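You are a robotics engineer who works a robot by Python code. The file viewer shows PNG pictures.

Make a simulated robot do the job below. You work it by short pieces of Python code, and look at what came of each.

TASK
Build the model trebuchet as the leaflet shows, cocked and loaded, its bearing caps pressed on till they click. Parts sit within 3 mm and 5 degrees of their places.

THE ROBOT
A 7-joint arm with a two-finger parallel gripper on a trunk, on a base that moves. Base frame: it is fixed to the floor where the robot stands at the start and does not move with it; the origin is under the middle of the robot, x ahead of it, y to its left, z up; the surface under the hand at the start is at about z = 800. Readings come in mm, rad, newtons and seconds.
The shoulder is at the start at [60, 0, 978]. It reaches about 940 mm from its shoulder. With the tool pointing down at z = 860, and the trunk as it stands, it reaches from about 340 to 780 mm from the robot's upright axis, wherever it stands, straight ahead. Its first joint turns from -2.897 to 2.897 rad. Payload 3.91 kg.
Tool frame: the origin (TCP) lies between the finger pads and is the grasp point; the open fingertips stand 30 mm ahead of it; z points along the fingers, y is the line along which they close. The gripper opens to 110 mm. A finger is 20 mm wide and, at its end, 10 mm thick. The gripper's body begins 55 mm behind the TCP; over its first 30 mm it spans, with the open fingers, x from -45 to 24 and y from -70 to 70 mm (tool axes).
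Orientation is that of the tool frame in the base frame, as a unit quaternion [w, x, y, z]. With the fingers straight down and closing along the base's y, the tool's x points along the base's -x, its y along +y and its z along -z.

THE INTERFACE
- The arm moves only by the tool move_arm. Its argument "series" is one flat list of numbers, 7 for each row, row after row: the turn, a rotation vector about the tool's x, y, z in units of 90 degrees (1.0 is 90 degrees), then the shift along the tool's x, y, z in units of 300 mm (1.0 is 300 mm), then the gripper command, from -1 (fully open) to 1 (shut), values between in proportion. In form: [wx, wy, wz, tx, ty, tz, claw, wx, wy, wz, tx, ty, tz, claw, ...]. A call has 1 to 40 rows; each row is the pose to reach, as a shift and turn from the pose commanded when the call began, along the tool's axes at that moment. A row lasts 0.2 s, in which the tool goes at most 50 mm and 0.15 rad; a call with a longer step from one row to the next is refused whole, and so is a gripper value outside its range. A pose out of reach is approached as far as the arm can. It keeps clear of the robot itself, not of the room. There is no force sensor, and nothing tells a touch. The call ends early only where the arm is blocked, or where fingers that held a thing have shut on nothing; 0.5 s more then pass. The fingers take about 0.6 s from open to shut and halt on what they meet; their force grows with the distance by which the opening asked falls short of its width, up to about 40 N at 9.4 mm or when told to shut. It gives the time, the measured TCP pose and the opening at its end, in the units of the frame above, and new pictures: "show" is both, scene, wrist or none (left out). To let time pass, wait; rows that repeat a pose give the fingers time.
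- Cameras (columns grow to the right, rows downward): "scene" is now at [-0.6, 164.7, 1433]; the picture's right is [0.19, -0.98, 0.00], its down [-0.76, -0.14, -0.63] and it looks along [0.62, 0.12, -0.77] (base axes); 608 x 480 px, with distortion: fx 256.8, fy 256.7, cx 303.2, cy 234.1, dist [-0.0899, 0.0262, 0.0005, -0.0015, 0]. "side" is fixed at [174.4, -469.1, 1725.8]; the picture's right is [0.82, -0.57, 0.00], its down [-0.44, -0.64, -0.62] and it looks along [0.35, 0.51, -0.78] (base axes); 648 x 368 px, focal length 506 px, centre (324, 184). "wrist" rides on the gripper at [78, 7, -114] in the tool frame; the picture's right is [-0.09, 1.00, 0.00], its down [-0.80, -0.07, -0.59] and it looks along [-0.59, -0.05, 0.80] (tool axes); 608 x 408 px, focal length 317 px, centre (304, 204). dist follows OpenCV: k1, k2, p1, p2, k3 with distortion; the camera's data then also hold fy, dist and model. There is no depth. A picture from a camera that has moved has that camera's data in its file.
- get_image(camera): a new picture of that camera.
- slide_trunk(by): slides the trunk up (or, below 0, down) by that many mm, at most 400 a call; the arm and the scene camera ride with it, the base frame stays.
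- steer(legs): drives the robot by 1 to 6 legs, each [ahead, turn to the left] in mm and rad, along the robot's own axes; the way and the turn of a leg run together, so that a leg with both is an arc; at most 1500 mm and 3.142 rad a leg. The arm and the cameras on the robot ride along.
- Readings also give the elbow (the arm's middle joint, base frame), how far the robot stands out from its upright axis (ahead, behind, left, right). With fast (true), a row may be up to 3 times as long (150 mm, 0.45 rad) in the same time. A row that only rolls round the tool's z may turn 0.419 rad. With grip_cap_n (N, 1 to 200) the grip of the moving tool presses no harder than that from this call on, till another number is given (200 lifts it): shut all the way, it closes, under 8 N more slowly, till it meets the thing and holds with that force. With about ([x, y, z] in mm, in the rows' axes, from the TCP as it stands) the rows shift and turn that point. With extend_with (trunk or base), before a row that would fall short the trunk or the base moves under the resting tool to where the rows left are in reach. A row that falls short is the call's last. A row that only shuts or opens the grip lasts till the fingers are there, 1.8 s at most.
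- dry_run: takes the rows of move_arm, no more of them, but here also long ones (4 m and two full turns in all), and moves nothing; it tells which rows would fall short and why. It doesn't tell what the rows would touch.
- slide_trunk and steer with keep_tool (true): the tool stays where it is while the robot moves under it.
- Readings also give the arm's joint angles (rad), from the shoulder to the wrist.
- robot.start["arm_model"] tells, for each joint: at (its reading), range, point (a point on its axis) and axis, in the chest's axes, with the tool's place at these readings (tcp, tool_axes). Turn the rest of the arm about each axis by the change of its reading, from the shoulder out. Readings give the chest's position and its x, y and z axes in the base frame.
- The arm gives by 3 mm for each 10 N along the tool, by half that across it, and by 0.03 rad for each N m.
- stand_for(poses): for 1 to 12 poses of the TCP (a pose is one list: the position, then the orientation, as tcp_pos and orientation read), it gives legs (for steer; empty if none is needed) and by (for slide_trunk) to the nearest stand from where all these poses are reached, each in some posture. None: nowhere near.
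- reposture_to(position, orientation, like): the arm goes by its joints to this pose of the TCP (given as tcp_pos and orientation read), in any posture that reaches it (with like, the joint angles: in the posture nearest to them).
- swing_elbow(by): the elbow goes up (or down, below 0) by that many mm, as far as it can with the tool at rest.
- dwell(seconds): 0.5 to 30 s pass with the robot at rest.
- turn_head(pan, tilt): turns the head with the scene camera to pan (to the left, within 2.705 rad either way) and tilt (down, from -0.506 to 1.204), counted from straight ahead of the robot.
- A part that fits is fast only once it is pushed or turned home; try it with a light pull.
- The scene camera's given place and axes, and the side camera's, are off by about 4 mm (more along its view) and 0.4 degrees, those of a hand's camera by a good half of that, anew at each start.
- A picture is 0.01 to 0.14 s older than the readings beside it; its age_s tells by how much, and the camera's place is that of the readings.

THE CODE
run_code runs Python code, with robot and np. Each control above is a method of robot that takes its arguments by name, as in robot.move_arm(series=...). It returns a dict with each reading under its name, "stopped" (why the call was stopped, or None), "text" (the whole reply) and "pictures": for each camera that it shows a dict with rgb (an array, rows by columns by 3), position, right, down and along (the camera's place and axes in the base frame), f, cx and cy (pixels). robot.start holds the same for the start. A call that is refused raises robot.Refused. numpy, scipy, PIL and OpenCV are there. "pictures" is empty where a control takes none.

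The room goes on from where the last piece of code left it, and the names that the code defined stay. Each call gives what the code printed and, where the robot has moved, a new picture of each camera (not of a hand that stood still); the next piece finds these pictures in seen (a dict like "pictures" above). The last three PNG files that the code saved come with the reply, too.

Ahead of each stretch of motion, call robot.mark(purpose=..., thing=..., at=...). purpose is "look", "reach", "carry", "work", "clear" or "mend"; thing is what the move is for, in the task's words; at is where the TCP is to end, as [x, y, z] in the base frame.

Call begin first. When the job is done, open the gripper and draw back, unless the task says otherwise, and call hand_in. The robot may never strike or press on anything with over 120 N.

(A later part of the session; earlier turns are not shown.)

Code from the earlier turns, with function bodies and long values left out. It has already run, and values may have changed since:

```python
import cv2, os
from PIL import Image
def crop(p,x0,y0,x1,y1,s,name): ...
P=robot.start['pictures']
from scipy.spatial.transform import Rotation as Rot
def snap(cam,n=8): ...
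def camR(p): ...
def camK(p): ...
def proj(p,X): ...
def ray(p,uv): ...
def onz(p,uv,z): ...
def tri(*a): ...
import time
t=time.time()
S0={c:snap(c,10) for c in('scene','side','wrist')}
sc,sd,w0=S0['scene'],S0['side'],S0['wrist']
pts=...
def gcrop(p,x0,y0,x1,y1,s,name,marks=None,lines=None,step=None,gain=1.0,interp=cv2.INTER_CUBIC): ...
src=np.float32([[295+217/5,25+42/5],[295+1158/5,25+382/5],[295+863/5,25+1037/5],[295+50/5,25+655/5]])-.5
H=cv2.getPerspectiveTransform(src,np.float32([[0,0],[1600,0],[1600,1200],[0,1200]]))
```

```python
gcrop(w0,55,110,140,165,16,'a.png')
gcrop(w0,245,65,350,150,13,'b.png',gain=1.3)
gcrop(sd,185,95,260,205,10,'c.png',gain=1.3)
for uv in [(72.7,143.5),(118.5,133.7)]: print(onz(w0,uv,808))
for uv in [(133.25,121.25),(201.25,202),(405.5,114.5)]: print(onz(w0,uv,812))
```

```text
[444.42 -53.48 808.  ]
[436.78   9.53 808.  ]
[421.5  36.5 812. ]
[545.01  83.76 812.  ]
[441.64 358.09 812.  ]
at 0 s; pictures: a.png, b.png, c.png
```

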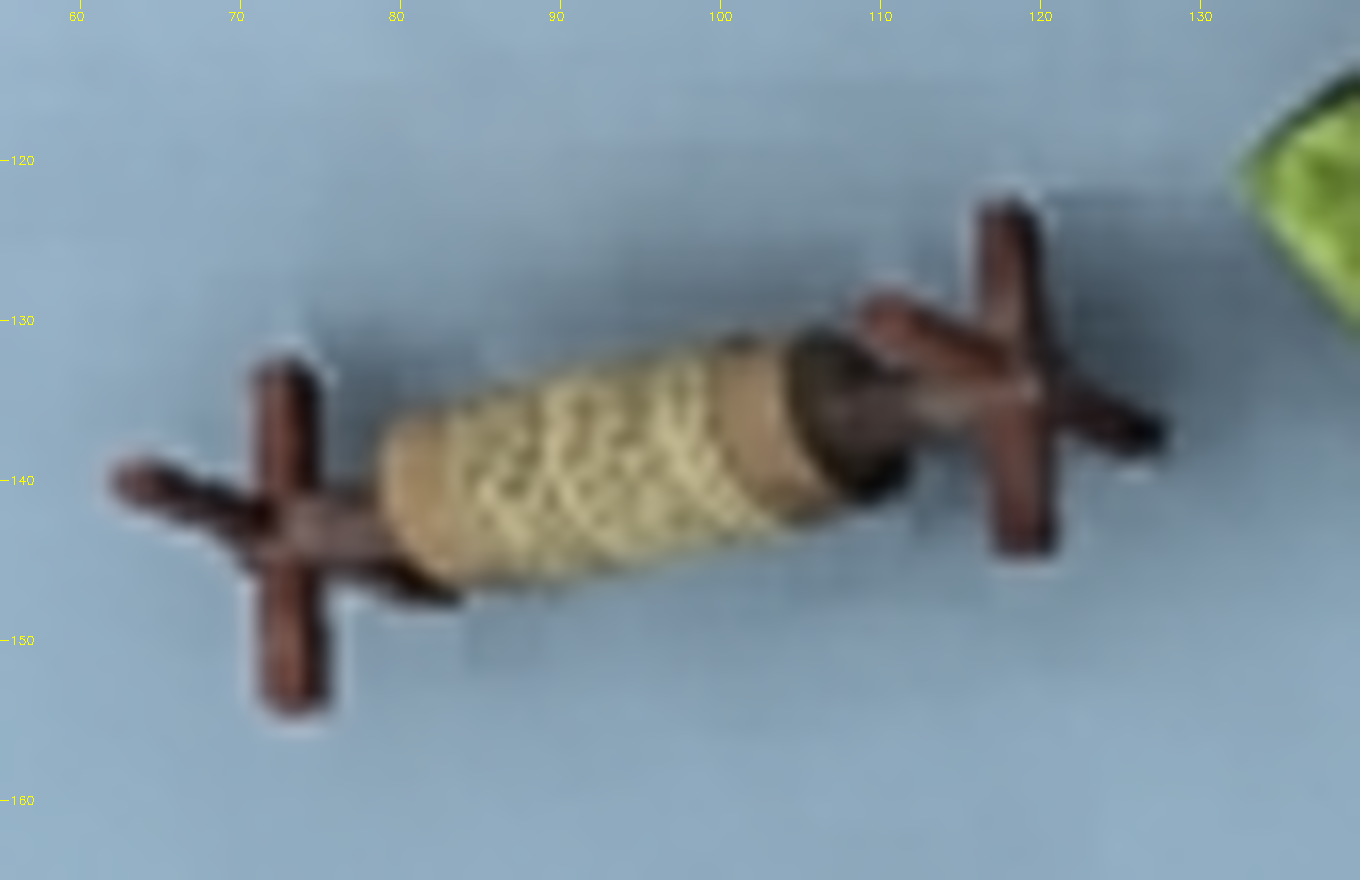

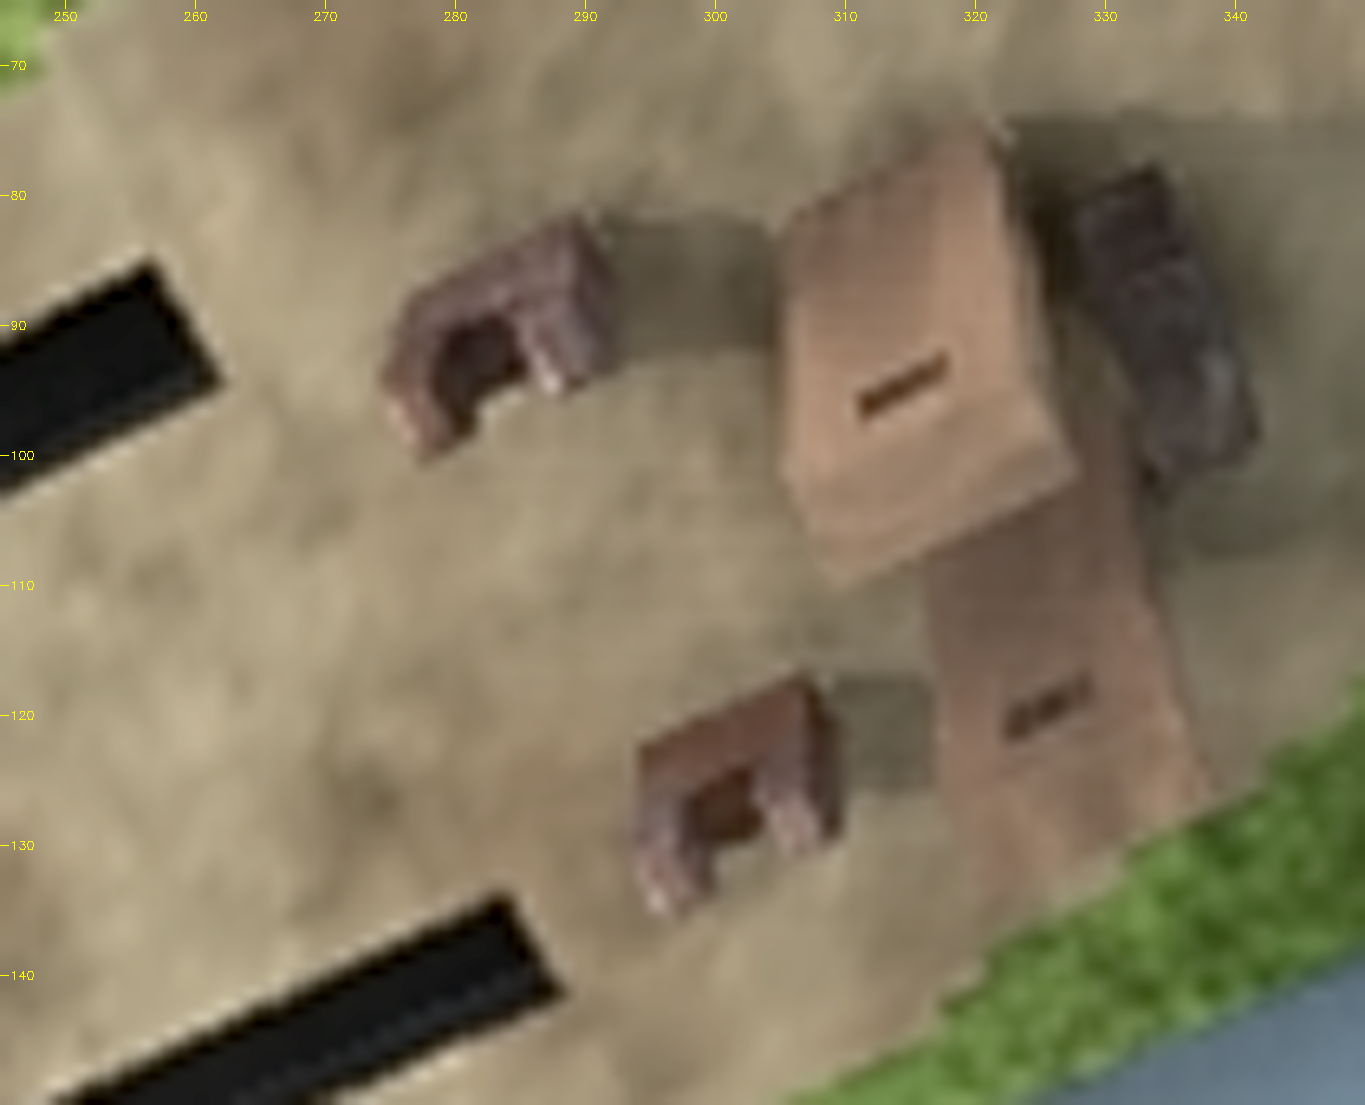

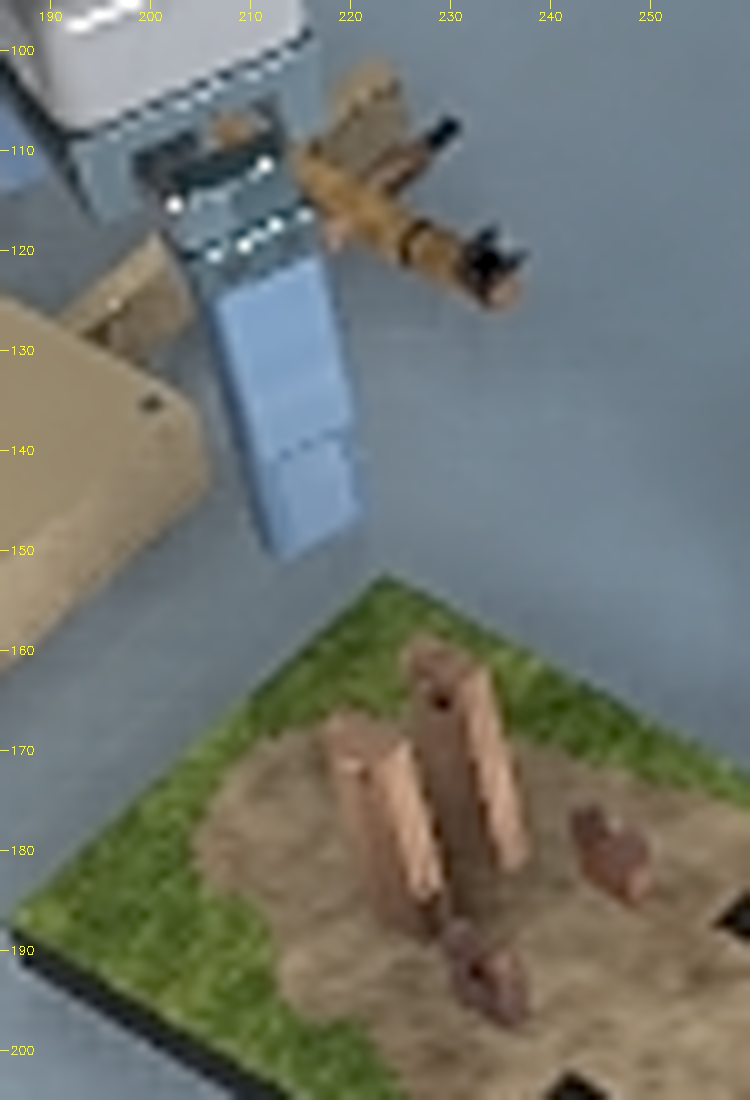

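```python
from scipy.spatial.transform import Slerp
R0=np.diag([-1.,1,-1])
def Rz(d): return Rot.from_euler('z',d,degrees=True).as_matrix()
def Ry(d): return Rot.from_euler('y',d,degrees=True).as_matrix()
def Rx(d): return Rot.from_euler('x',d,degrees=True).as_matrix()
def ori(psi,tilt=0,roll=0):
    # psi: heading of the hand camera; tilt>0: fingers point forward (along the heading); roll>0: fingers point to the left
    return Rz(psi)@Ry(-tilt)@Rx(roll)@R0
def q2R(q): return Rot.from_quat([q[1],q[2],q[3],q[0]]).as_matrix()
def R2q(R):
    q=Rot.from_matrix(R).as_quat(); return [q[3],q[0],q[1],q[2]]
CMD={'p':np.array([371.6,243.2,1058.8]),'R':R0.copy(),'g':110.}
LOG=[]
def claw(w): return float(np.clip(1-2*w/110.,-1,1))
def plan(wps,v=36,w=0.125,blend=25,hold=0,cur=None):
    # wps: list of (p,R,g); corners rounded; eased at both ends
    cur=cur or CMD
    Ps=[cur['p']];Rs=[cur['R']];Gs=[cur['g']];Vs=[]
    for wp in wps:
        p,R,g=wp[:3]
        Ps.append(Ps[-1] if p is None else np.array(p,float));Rs.append(Rs[-1] if R is None else R);Gs.append(Gs[-1] if g is None else g);Vs.append(wp[3] if len(wp)>3 else v)
    Ps=np.array(Ps);RR=Rot.from_matrix(np.array(Rs))
    d=[max(np.linalg.norm(Ps[i+1]-Ps[i])/Vs[i],(RR[i].inv()*RR[i+1]).magnitude()/w,1e-3) for i in range(len(wps))]
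    T=np.r_[0,np.cumsum(d)];sl=Slerp(T,RR);tot=T[-1]
    n=int(np.ceil(tot+1.2)) if tot>0.5 else 1
    ta=min(n-tot,n/2) if n>1 else 0
    out=[]
    for k in range(1,n+1):
        if n==1: s=tot
        else:
            vm=tot/(n-ta)
            s=.5*vm*k*k/ta if k<ta else (tot-.5*vm*(n-k)**2/ta if k>n-ta else vm*(k-ta/2))
        h=min(blend/v,s,tot-s); ss=np.clip(s+np.linspace(-h,h,9),0,tot)
        p=np.array([np.interp(ss,T,Ps[:,j]).mean() for j in range(3)])
        out.append((p,sl(ss).mean().as_matrix(),float(np.interp(s,T,Gs))))
    return out+[out[-1]]*hold
def rows(tr):
    s=[]
    for p,R,g in tr:
        s+=list(Rot.from_matrix(CMD['R'].T@R).as_rotvec()/(np.pi/2))+list(CMD['R'].T@(p-CMD['p'])/300)+[claw(g)]
    return [float(x) for x in s]
def report(r):
    e=np.array(r['tcp_pos'])-CMD['p']; er=Rot.from_matrix(q2R(r['orientation'])@CMD['R'].T).as_rotvec(degrees=True)
    print('t',r['time_s'],'tcp',r['tcp_pos'],'err',e,'rot',er,'w',r['gripper_width'],'stop',r['stopped'],'q',r['joint angles'],'chest',r['chest position'][2])
def run(tr,**kw):
    assert len(tr)<=40,len(tr)
    r=robot.move_arm(series=rows(tr),**kw)
    CMD['p'],CMD['R'],CMD['g']=tr[-1][0].copy(),tr[-1][1].copy(),tr[-1][2]
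    LOG.append((dict(CMD),{k:v for k,v in r.items() if k!='pictures'})); report(r)
    if r['stopped']: print(r['text'])
    return r
def go(wps,v=36,w=0.125,blend=25,hold=0,**kw): return run(plan(wps,v,w,blend,hold),**kw)
def dry(wps,**k):
    tr=plan(wps,**k); r=robot.dry_run(series=rows(tr[-40:] if len(tr)<=40 else tr[::-1][::2][::-1])); print(len(tr),r['text'])
V={}
def look(name,n=6,cams=('wrist',)):
    for c in cams:
        ps=[robot.get_image(camera=c)['pictures'][c] for i in range(n)]
        p=dict(ps[-1]); p['rgbf']=np.mean([q['rgb'] for q in ps],0).astype(np.float32); p['rgb']=np.clip(p['rgbf']+.5,0,255).astype(np.uint8)
        p['cmd']=dict(CMD); p['read']=LOG[-1][1] if LOG else None; p['cam']=c
        V[name if c=='wrist' else name+'_'+c]=p
    return V.get(name)
for c,nm in(('wrist','w0'),('scene','w0_scene'),('side','w0_side')):
    V[nm]=S0[c];V[nm]['cam']=c;V[nm]['cmd']=dict(CMD);V[nm]['read']={k:v for k,v in robot.start.items() if k!='pictures'}
wp=[([425,70,1035],ori(85),110)]
dry(wp+[([441,-22,900],ori(97),45),([441,-22,832],ori(97),45)])
robot.mark(purpose='reach',thing='winch',at=[441,-22,832])
r=go(wp); print(r['text'])
w1=look('w1',cams=('wrist','scene','side'))
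print({a:b for a,b in w1.items() if a in('position','right','down','along')})
gcrop(w1,130,0,480,260,4,'a.png')
```

```text
20 every row is in reach
t 3.2 tcp [423.9, 68.5, 1035.2] err [-1.1 -1.5  0.2] rot [ 0.16 -0.01  0.22] w 110.1 stop None q [-0.244, 0.002, -0.058, 2.018, 0.0, 1.121, -1.3] chest 977.7
time_s: 3.2
tcp_pos: [423.9, 68.5, 1035.2]
orientation: [0.001, -0.677, 0.736, 0.001]
gripper_width: 110.1
joint angles: [-0.244, 0.002, -0.058, 2.018, 0.0, 1.121, -1.3]
elbow: [99.1, 7.5, 1358.4]
joints allow a turn about the tool's z of: [4.189, -1.571]
trunk travel left (down, up): [-423.0, 187.0]
robot x, y, heading: [2.1, 2.6, 0.005]
stands out: [495.0, 250.0, 258.0, 258.0]
chest position: [0.4, 0.5, 977.7]
chest axes: [[1.0, 0.0, -0.0001], [0.0, 1.0, -0.0001], [0.0001, 0.0001, 1.0]]
head pan, tilt: [0.188, 0.883]
{'position': array([ 412. ,   -8.3, 1149.6]), 'right': array([-0.99,  0.17, -0.  ]), 'down': array([0.14, 0.79, 0.59]), 'along': array([ 0.1 ,  0.59, -0.8 ])}
at 3 s; pictures: scene, wrist, side, a.png
```

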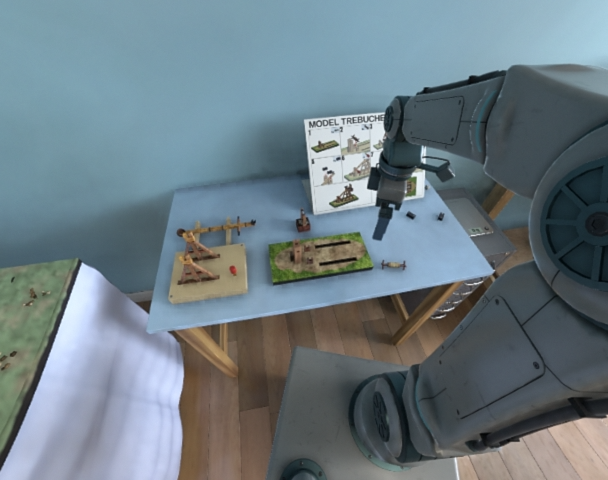

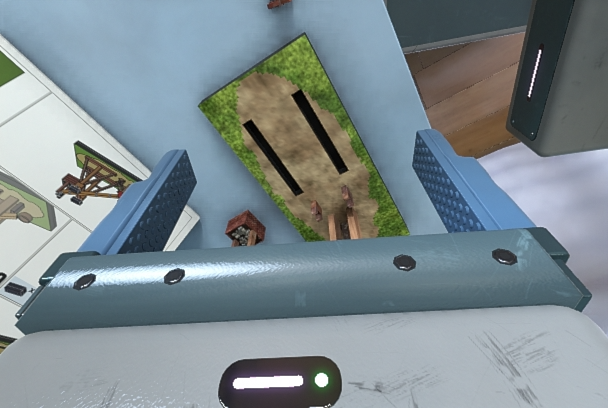

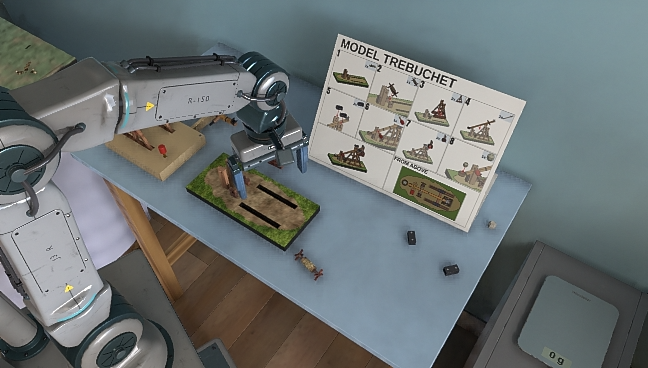

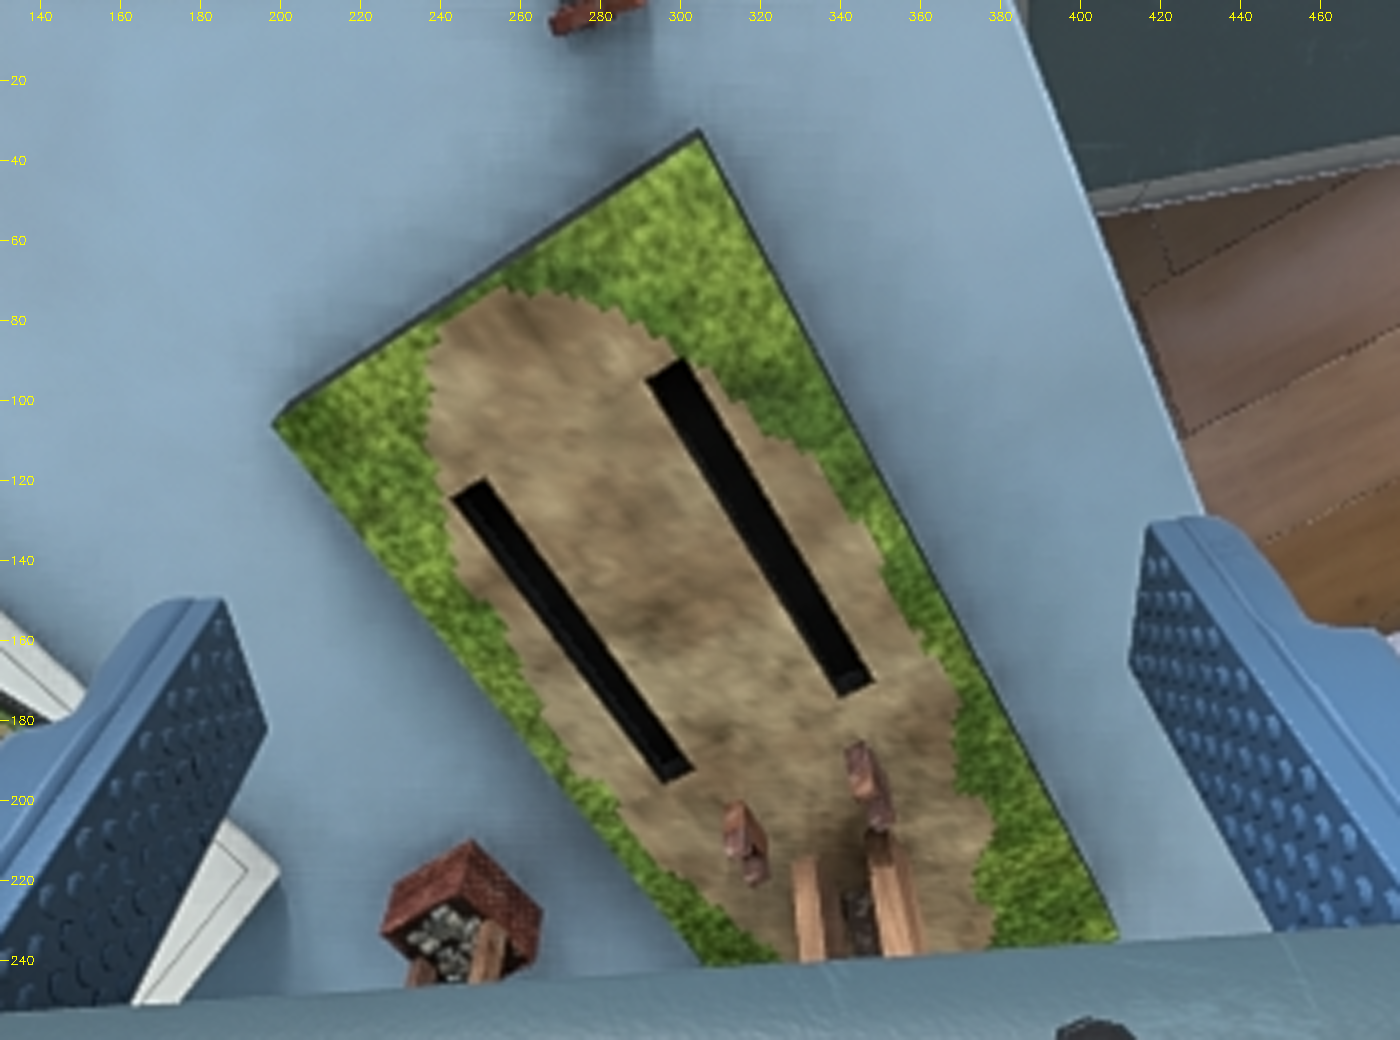

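```python
c=gcrop(w1,0,130,150,310,7,None); Image.fromarray(c).rotate(-135,expand=True,resample=Image.BICUBIC).save('b.png')
r=go([([441,-22,930],ori(97),55),([441,-22,875],ori(97),45)],blend=40)
w2=look('w2',cams=('wrist','scene','side'))
gcrop(w2,150,30,480,260,4,'a.png')
gcrop(V['w2_side'],150,70,260,140,12,'c.png')
```

```text
t 5.2 tcp [442.0, -21.3, 874.2] err [ 1.   0.7 -0.8] rot [ 0.01 -0.16  0.13] w 43.5 stop None q [-0.065, 0.274, -0.138, 2.213, 0.059, 0.654, -1.81] chest 977.7
at 5 s; pictures: scene, wrist, side, b.png, a.png, c.png
```

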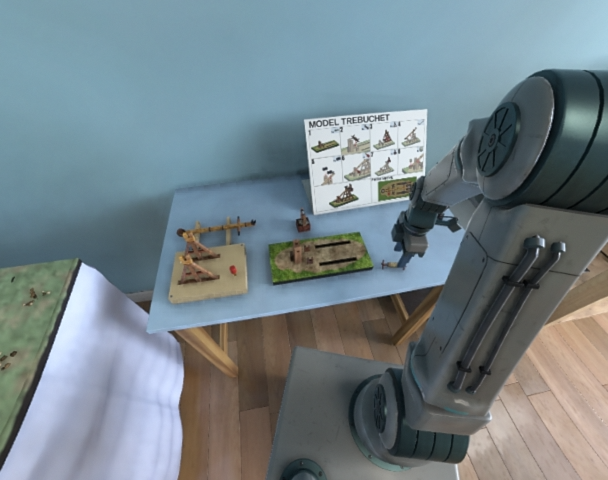

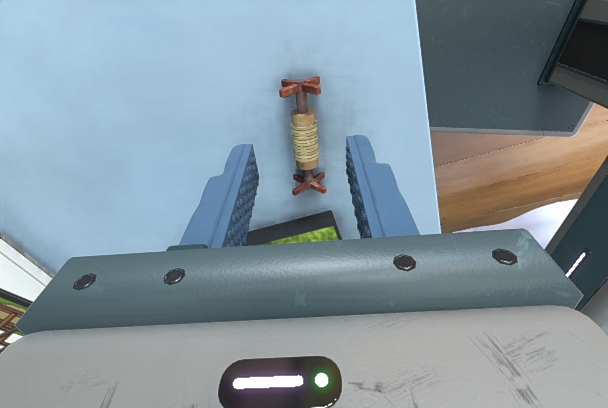

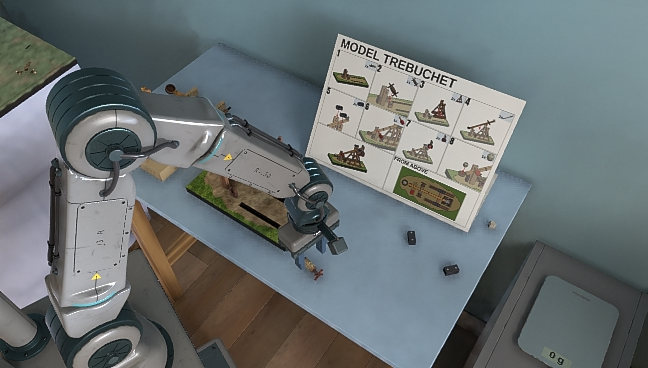

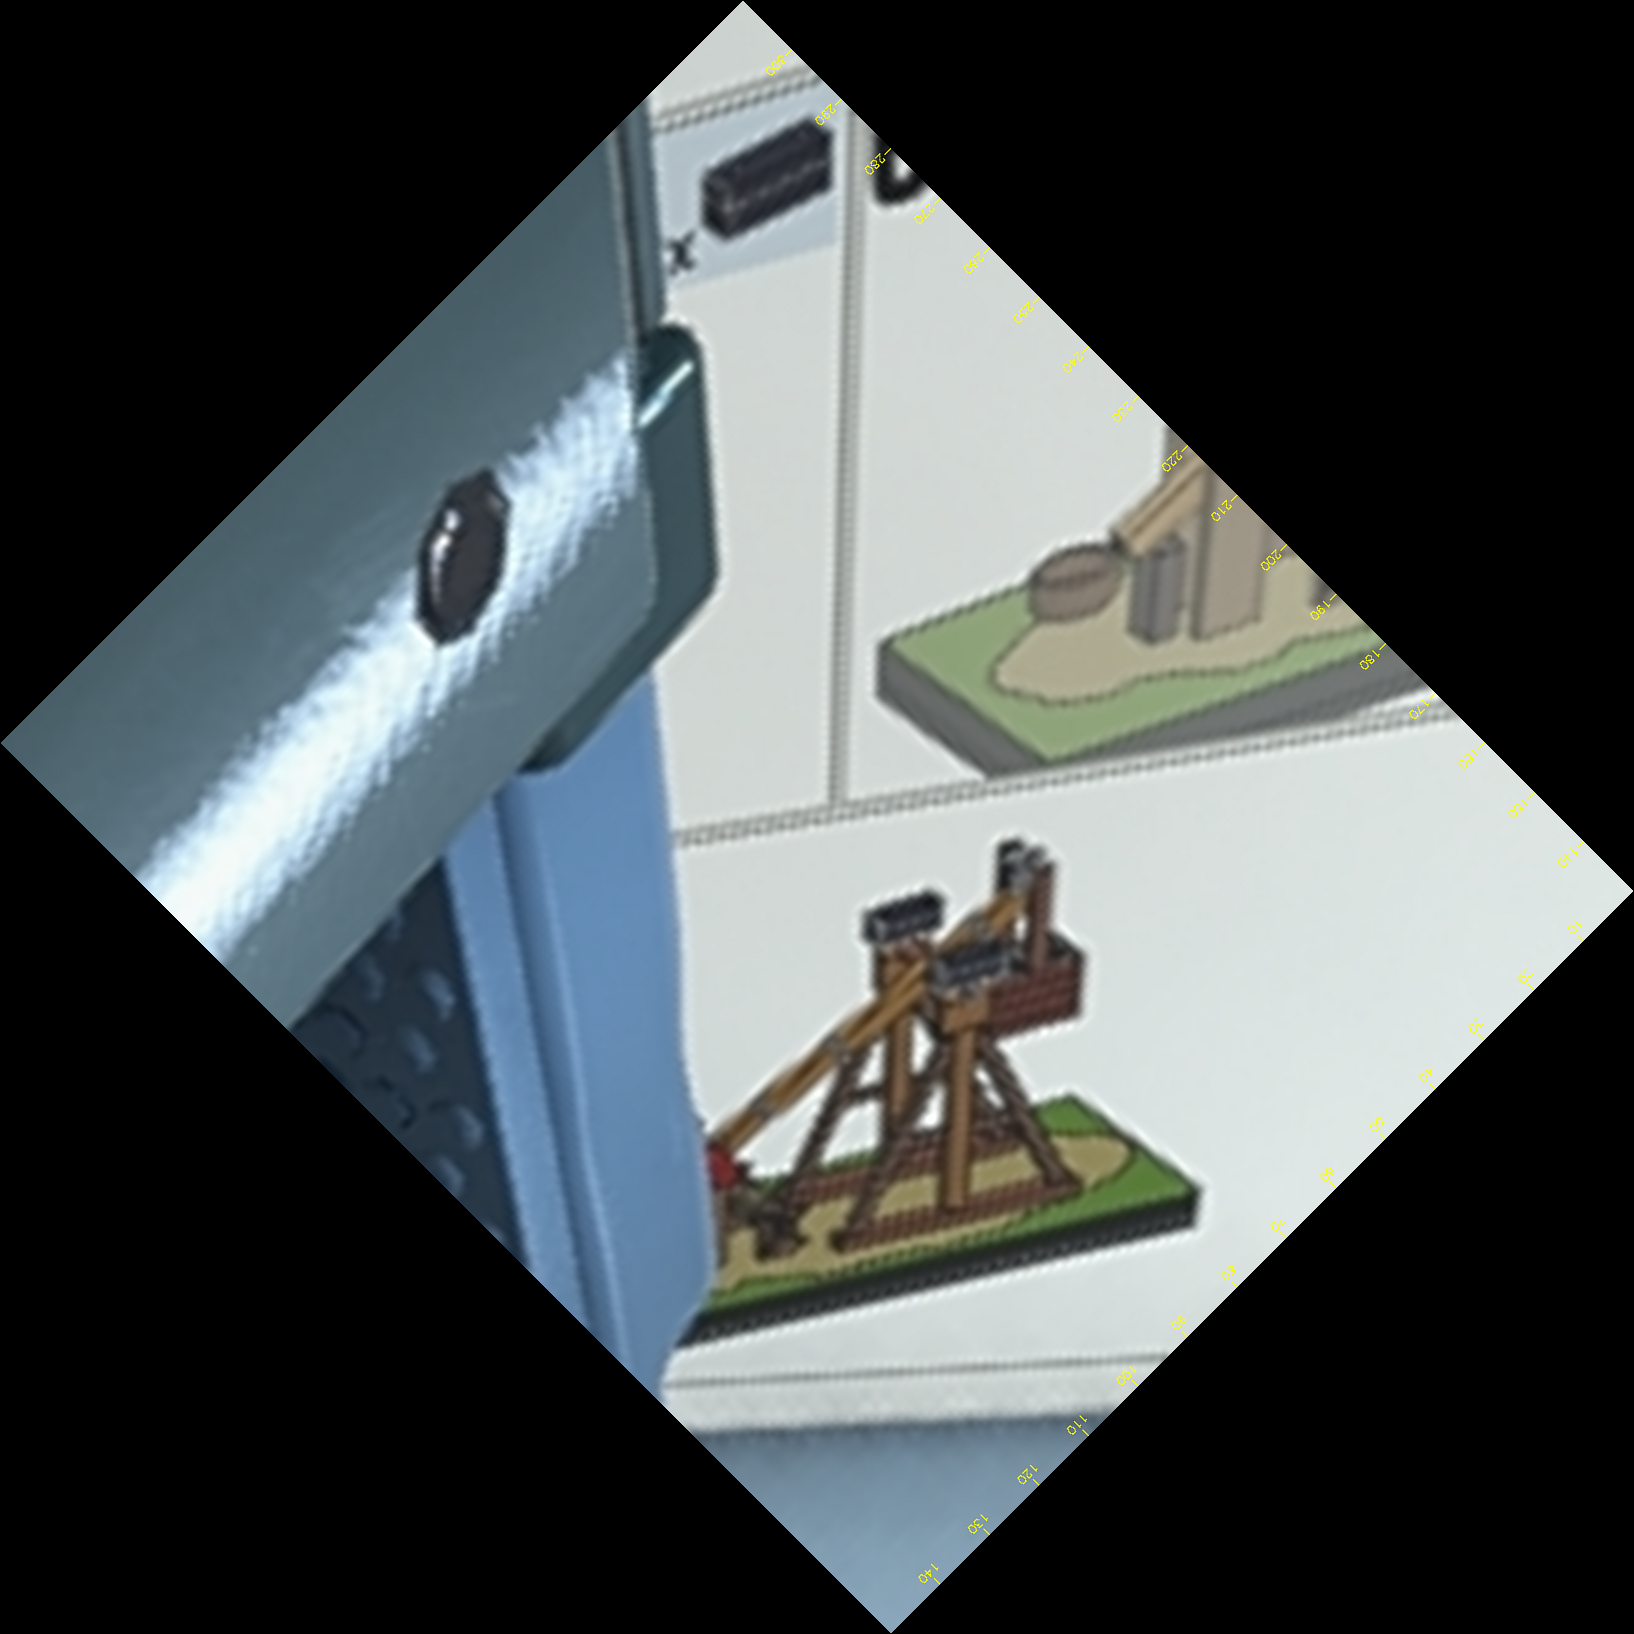

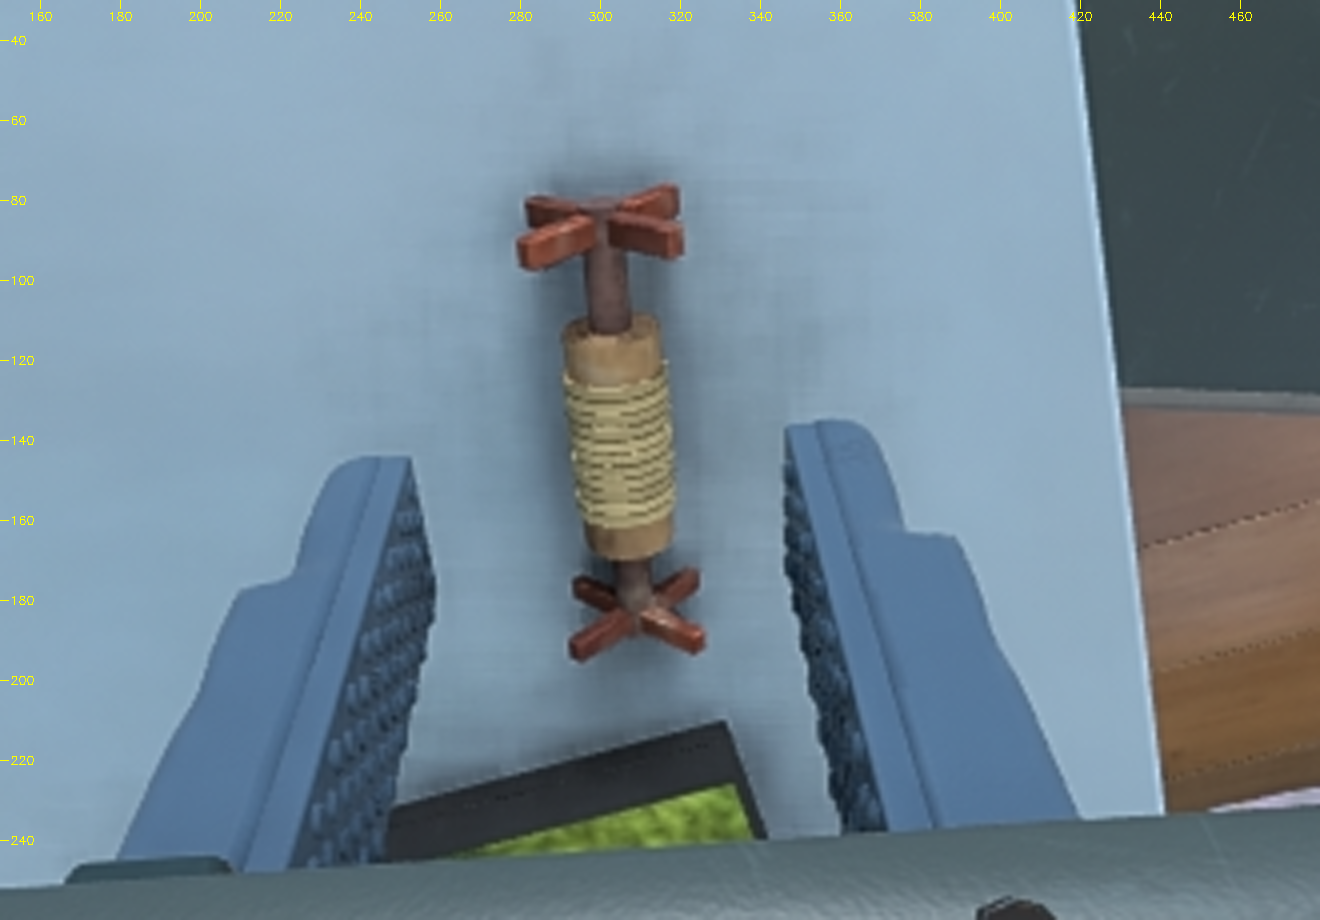

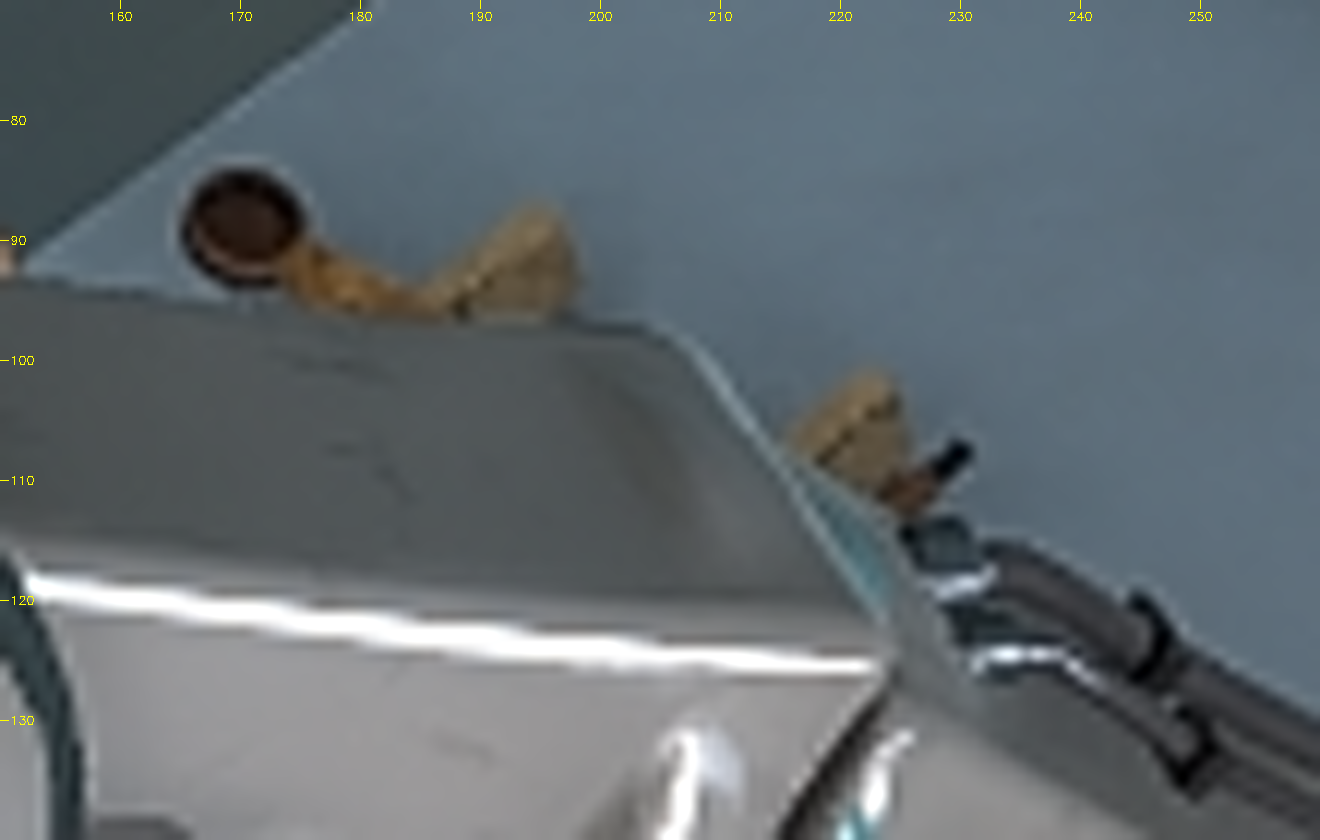

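```python
np.set_printoptions(precision=4,suppress=True)
am=robot.start['arm_model']
def fk(q,chest=None):
    p=np.array(am['tcp'],float);R=np.array(am['tool_axes'],float).T
    for i in range(6,-1,-1):
        a=np.array(am['axis'][i]);a/=np.linalg.norm(a);M=Rot.from_rotvec(a*(q[i]-am['at'][i])).as_matrix();o=np.array(am['point'][i])
        p=o+M@(p-o);R=M@R
    return p,R
for n in('w0','w1','w2'):
    p=V[n];rd=p['read'];R=q2R(rd['orientation']);t=np.array(rd['tcp_pos'])
    print(n,R.T@(p['position']-t),(camR(p)@R).ravel())
    f,Rf=fk(rd['joint angles']);print('  fk',f+[0,0,977.7],'read',t,'cmd',p['cmd']['p'],Rot.from_matrix(Rf@p['cmd']['R'].T).as_rotvec(degrees=True))
np.set_printoptions(precision=2,suppress=True)
gcrop(w2,265,65,345,235,8,'a.png')
a=gcrop(w2,215,125,275,215,10,None);b=gcrop(w2,335,125,395,215,10,None);Image.fromarray(np.hstack([a,b])).save('b.png')
a=gcrop(w1,145,120,205,210,10,None);b=gcrop(w1,405,120,465,210,10,None);Image.fromarray(np.hstack([a,b])).save('c.png')
```

```text
w0 [  77.885    7.813 -115.572] [-0.0859  0.9963 -0.0023 -0.802  -0.0705 -0.5931 -0.5911 -0.0491  0.8051]
  fk [ 372.0161  243.0195 1059.0821] read [ 372.6  243.1 1058.5] cmd [ 371.6  243.2 1058.8] [ 0.0094 -0.0844 -0.0485]
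w1 [  77.2011    5.4697 -114.618 ] [-0.088   0.9961  0.0032 -0.8028 -0.069  -0.5923 -0.5898 -0.0547  0.8057]
  fk [ 423.8593   68.304  1034.7381] read [ 423.9   68.5 1035.2] cmd [ 425.   70. 1035.] [ 0.0024 -0.0338  0.1458]
w2 [  77.5285    7.6607 -115.1084] [-0.088   0.9961  0.0006 -0.8019 -0.0705 -0.5933 -0.591  -0.0528  0.805 ]
  fk [442.0324 -22.6541 874.5838] read [442.  -21.3 874.2] cmd [441. -22. 875.] [-0.0884 -0.2162  0.1447]
at 5 s; pictures: a.png, b.png, c.png
```

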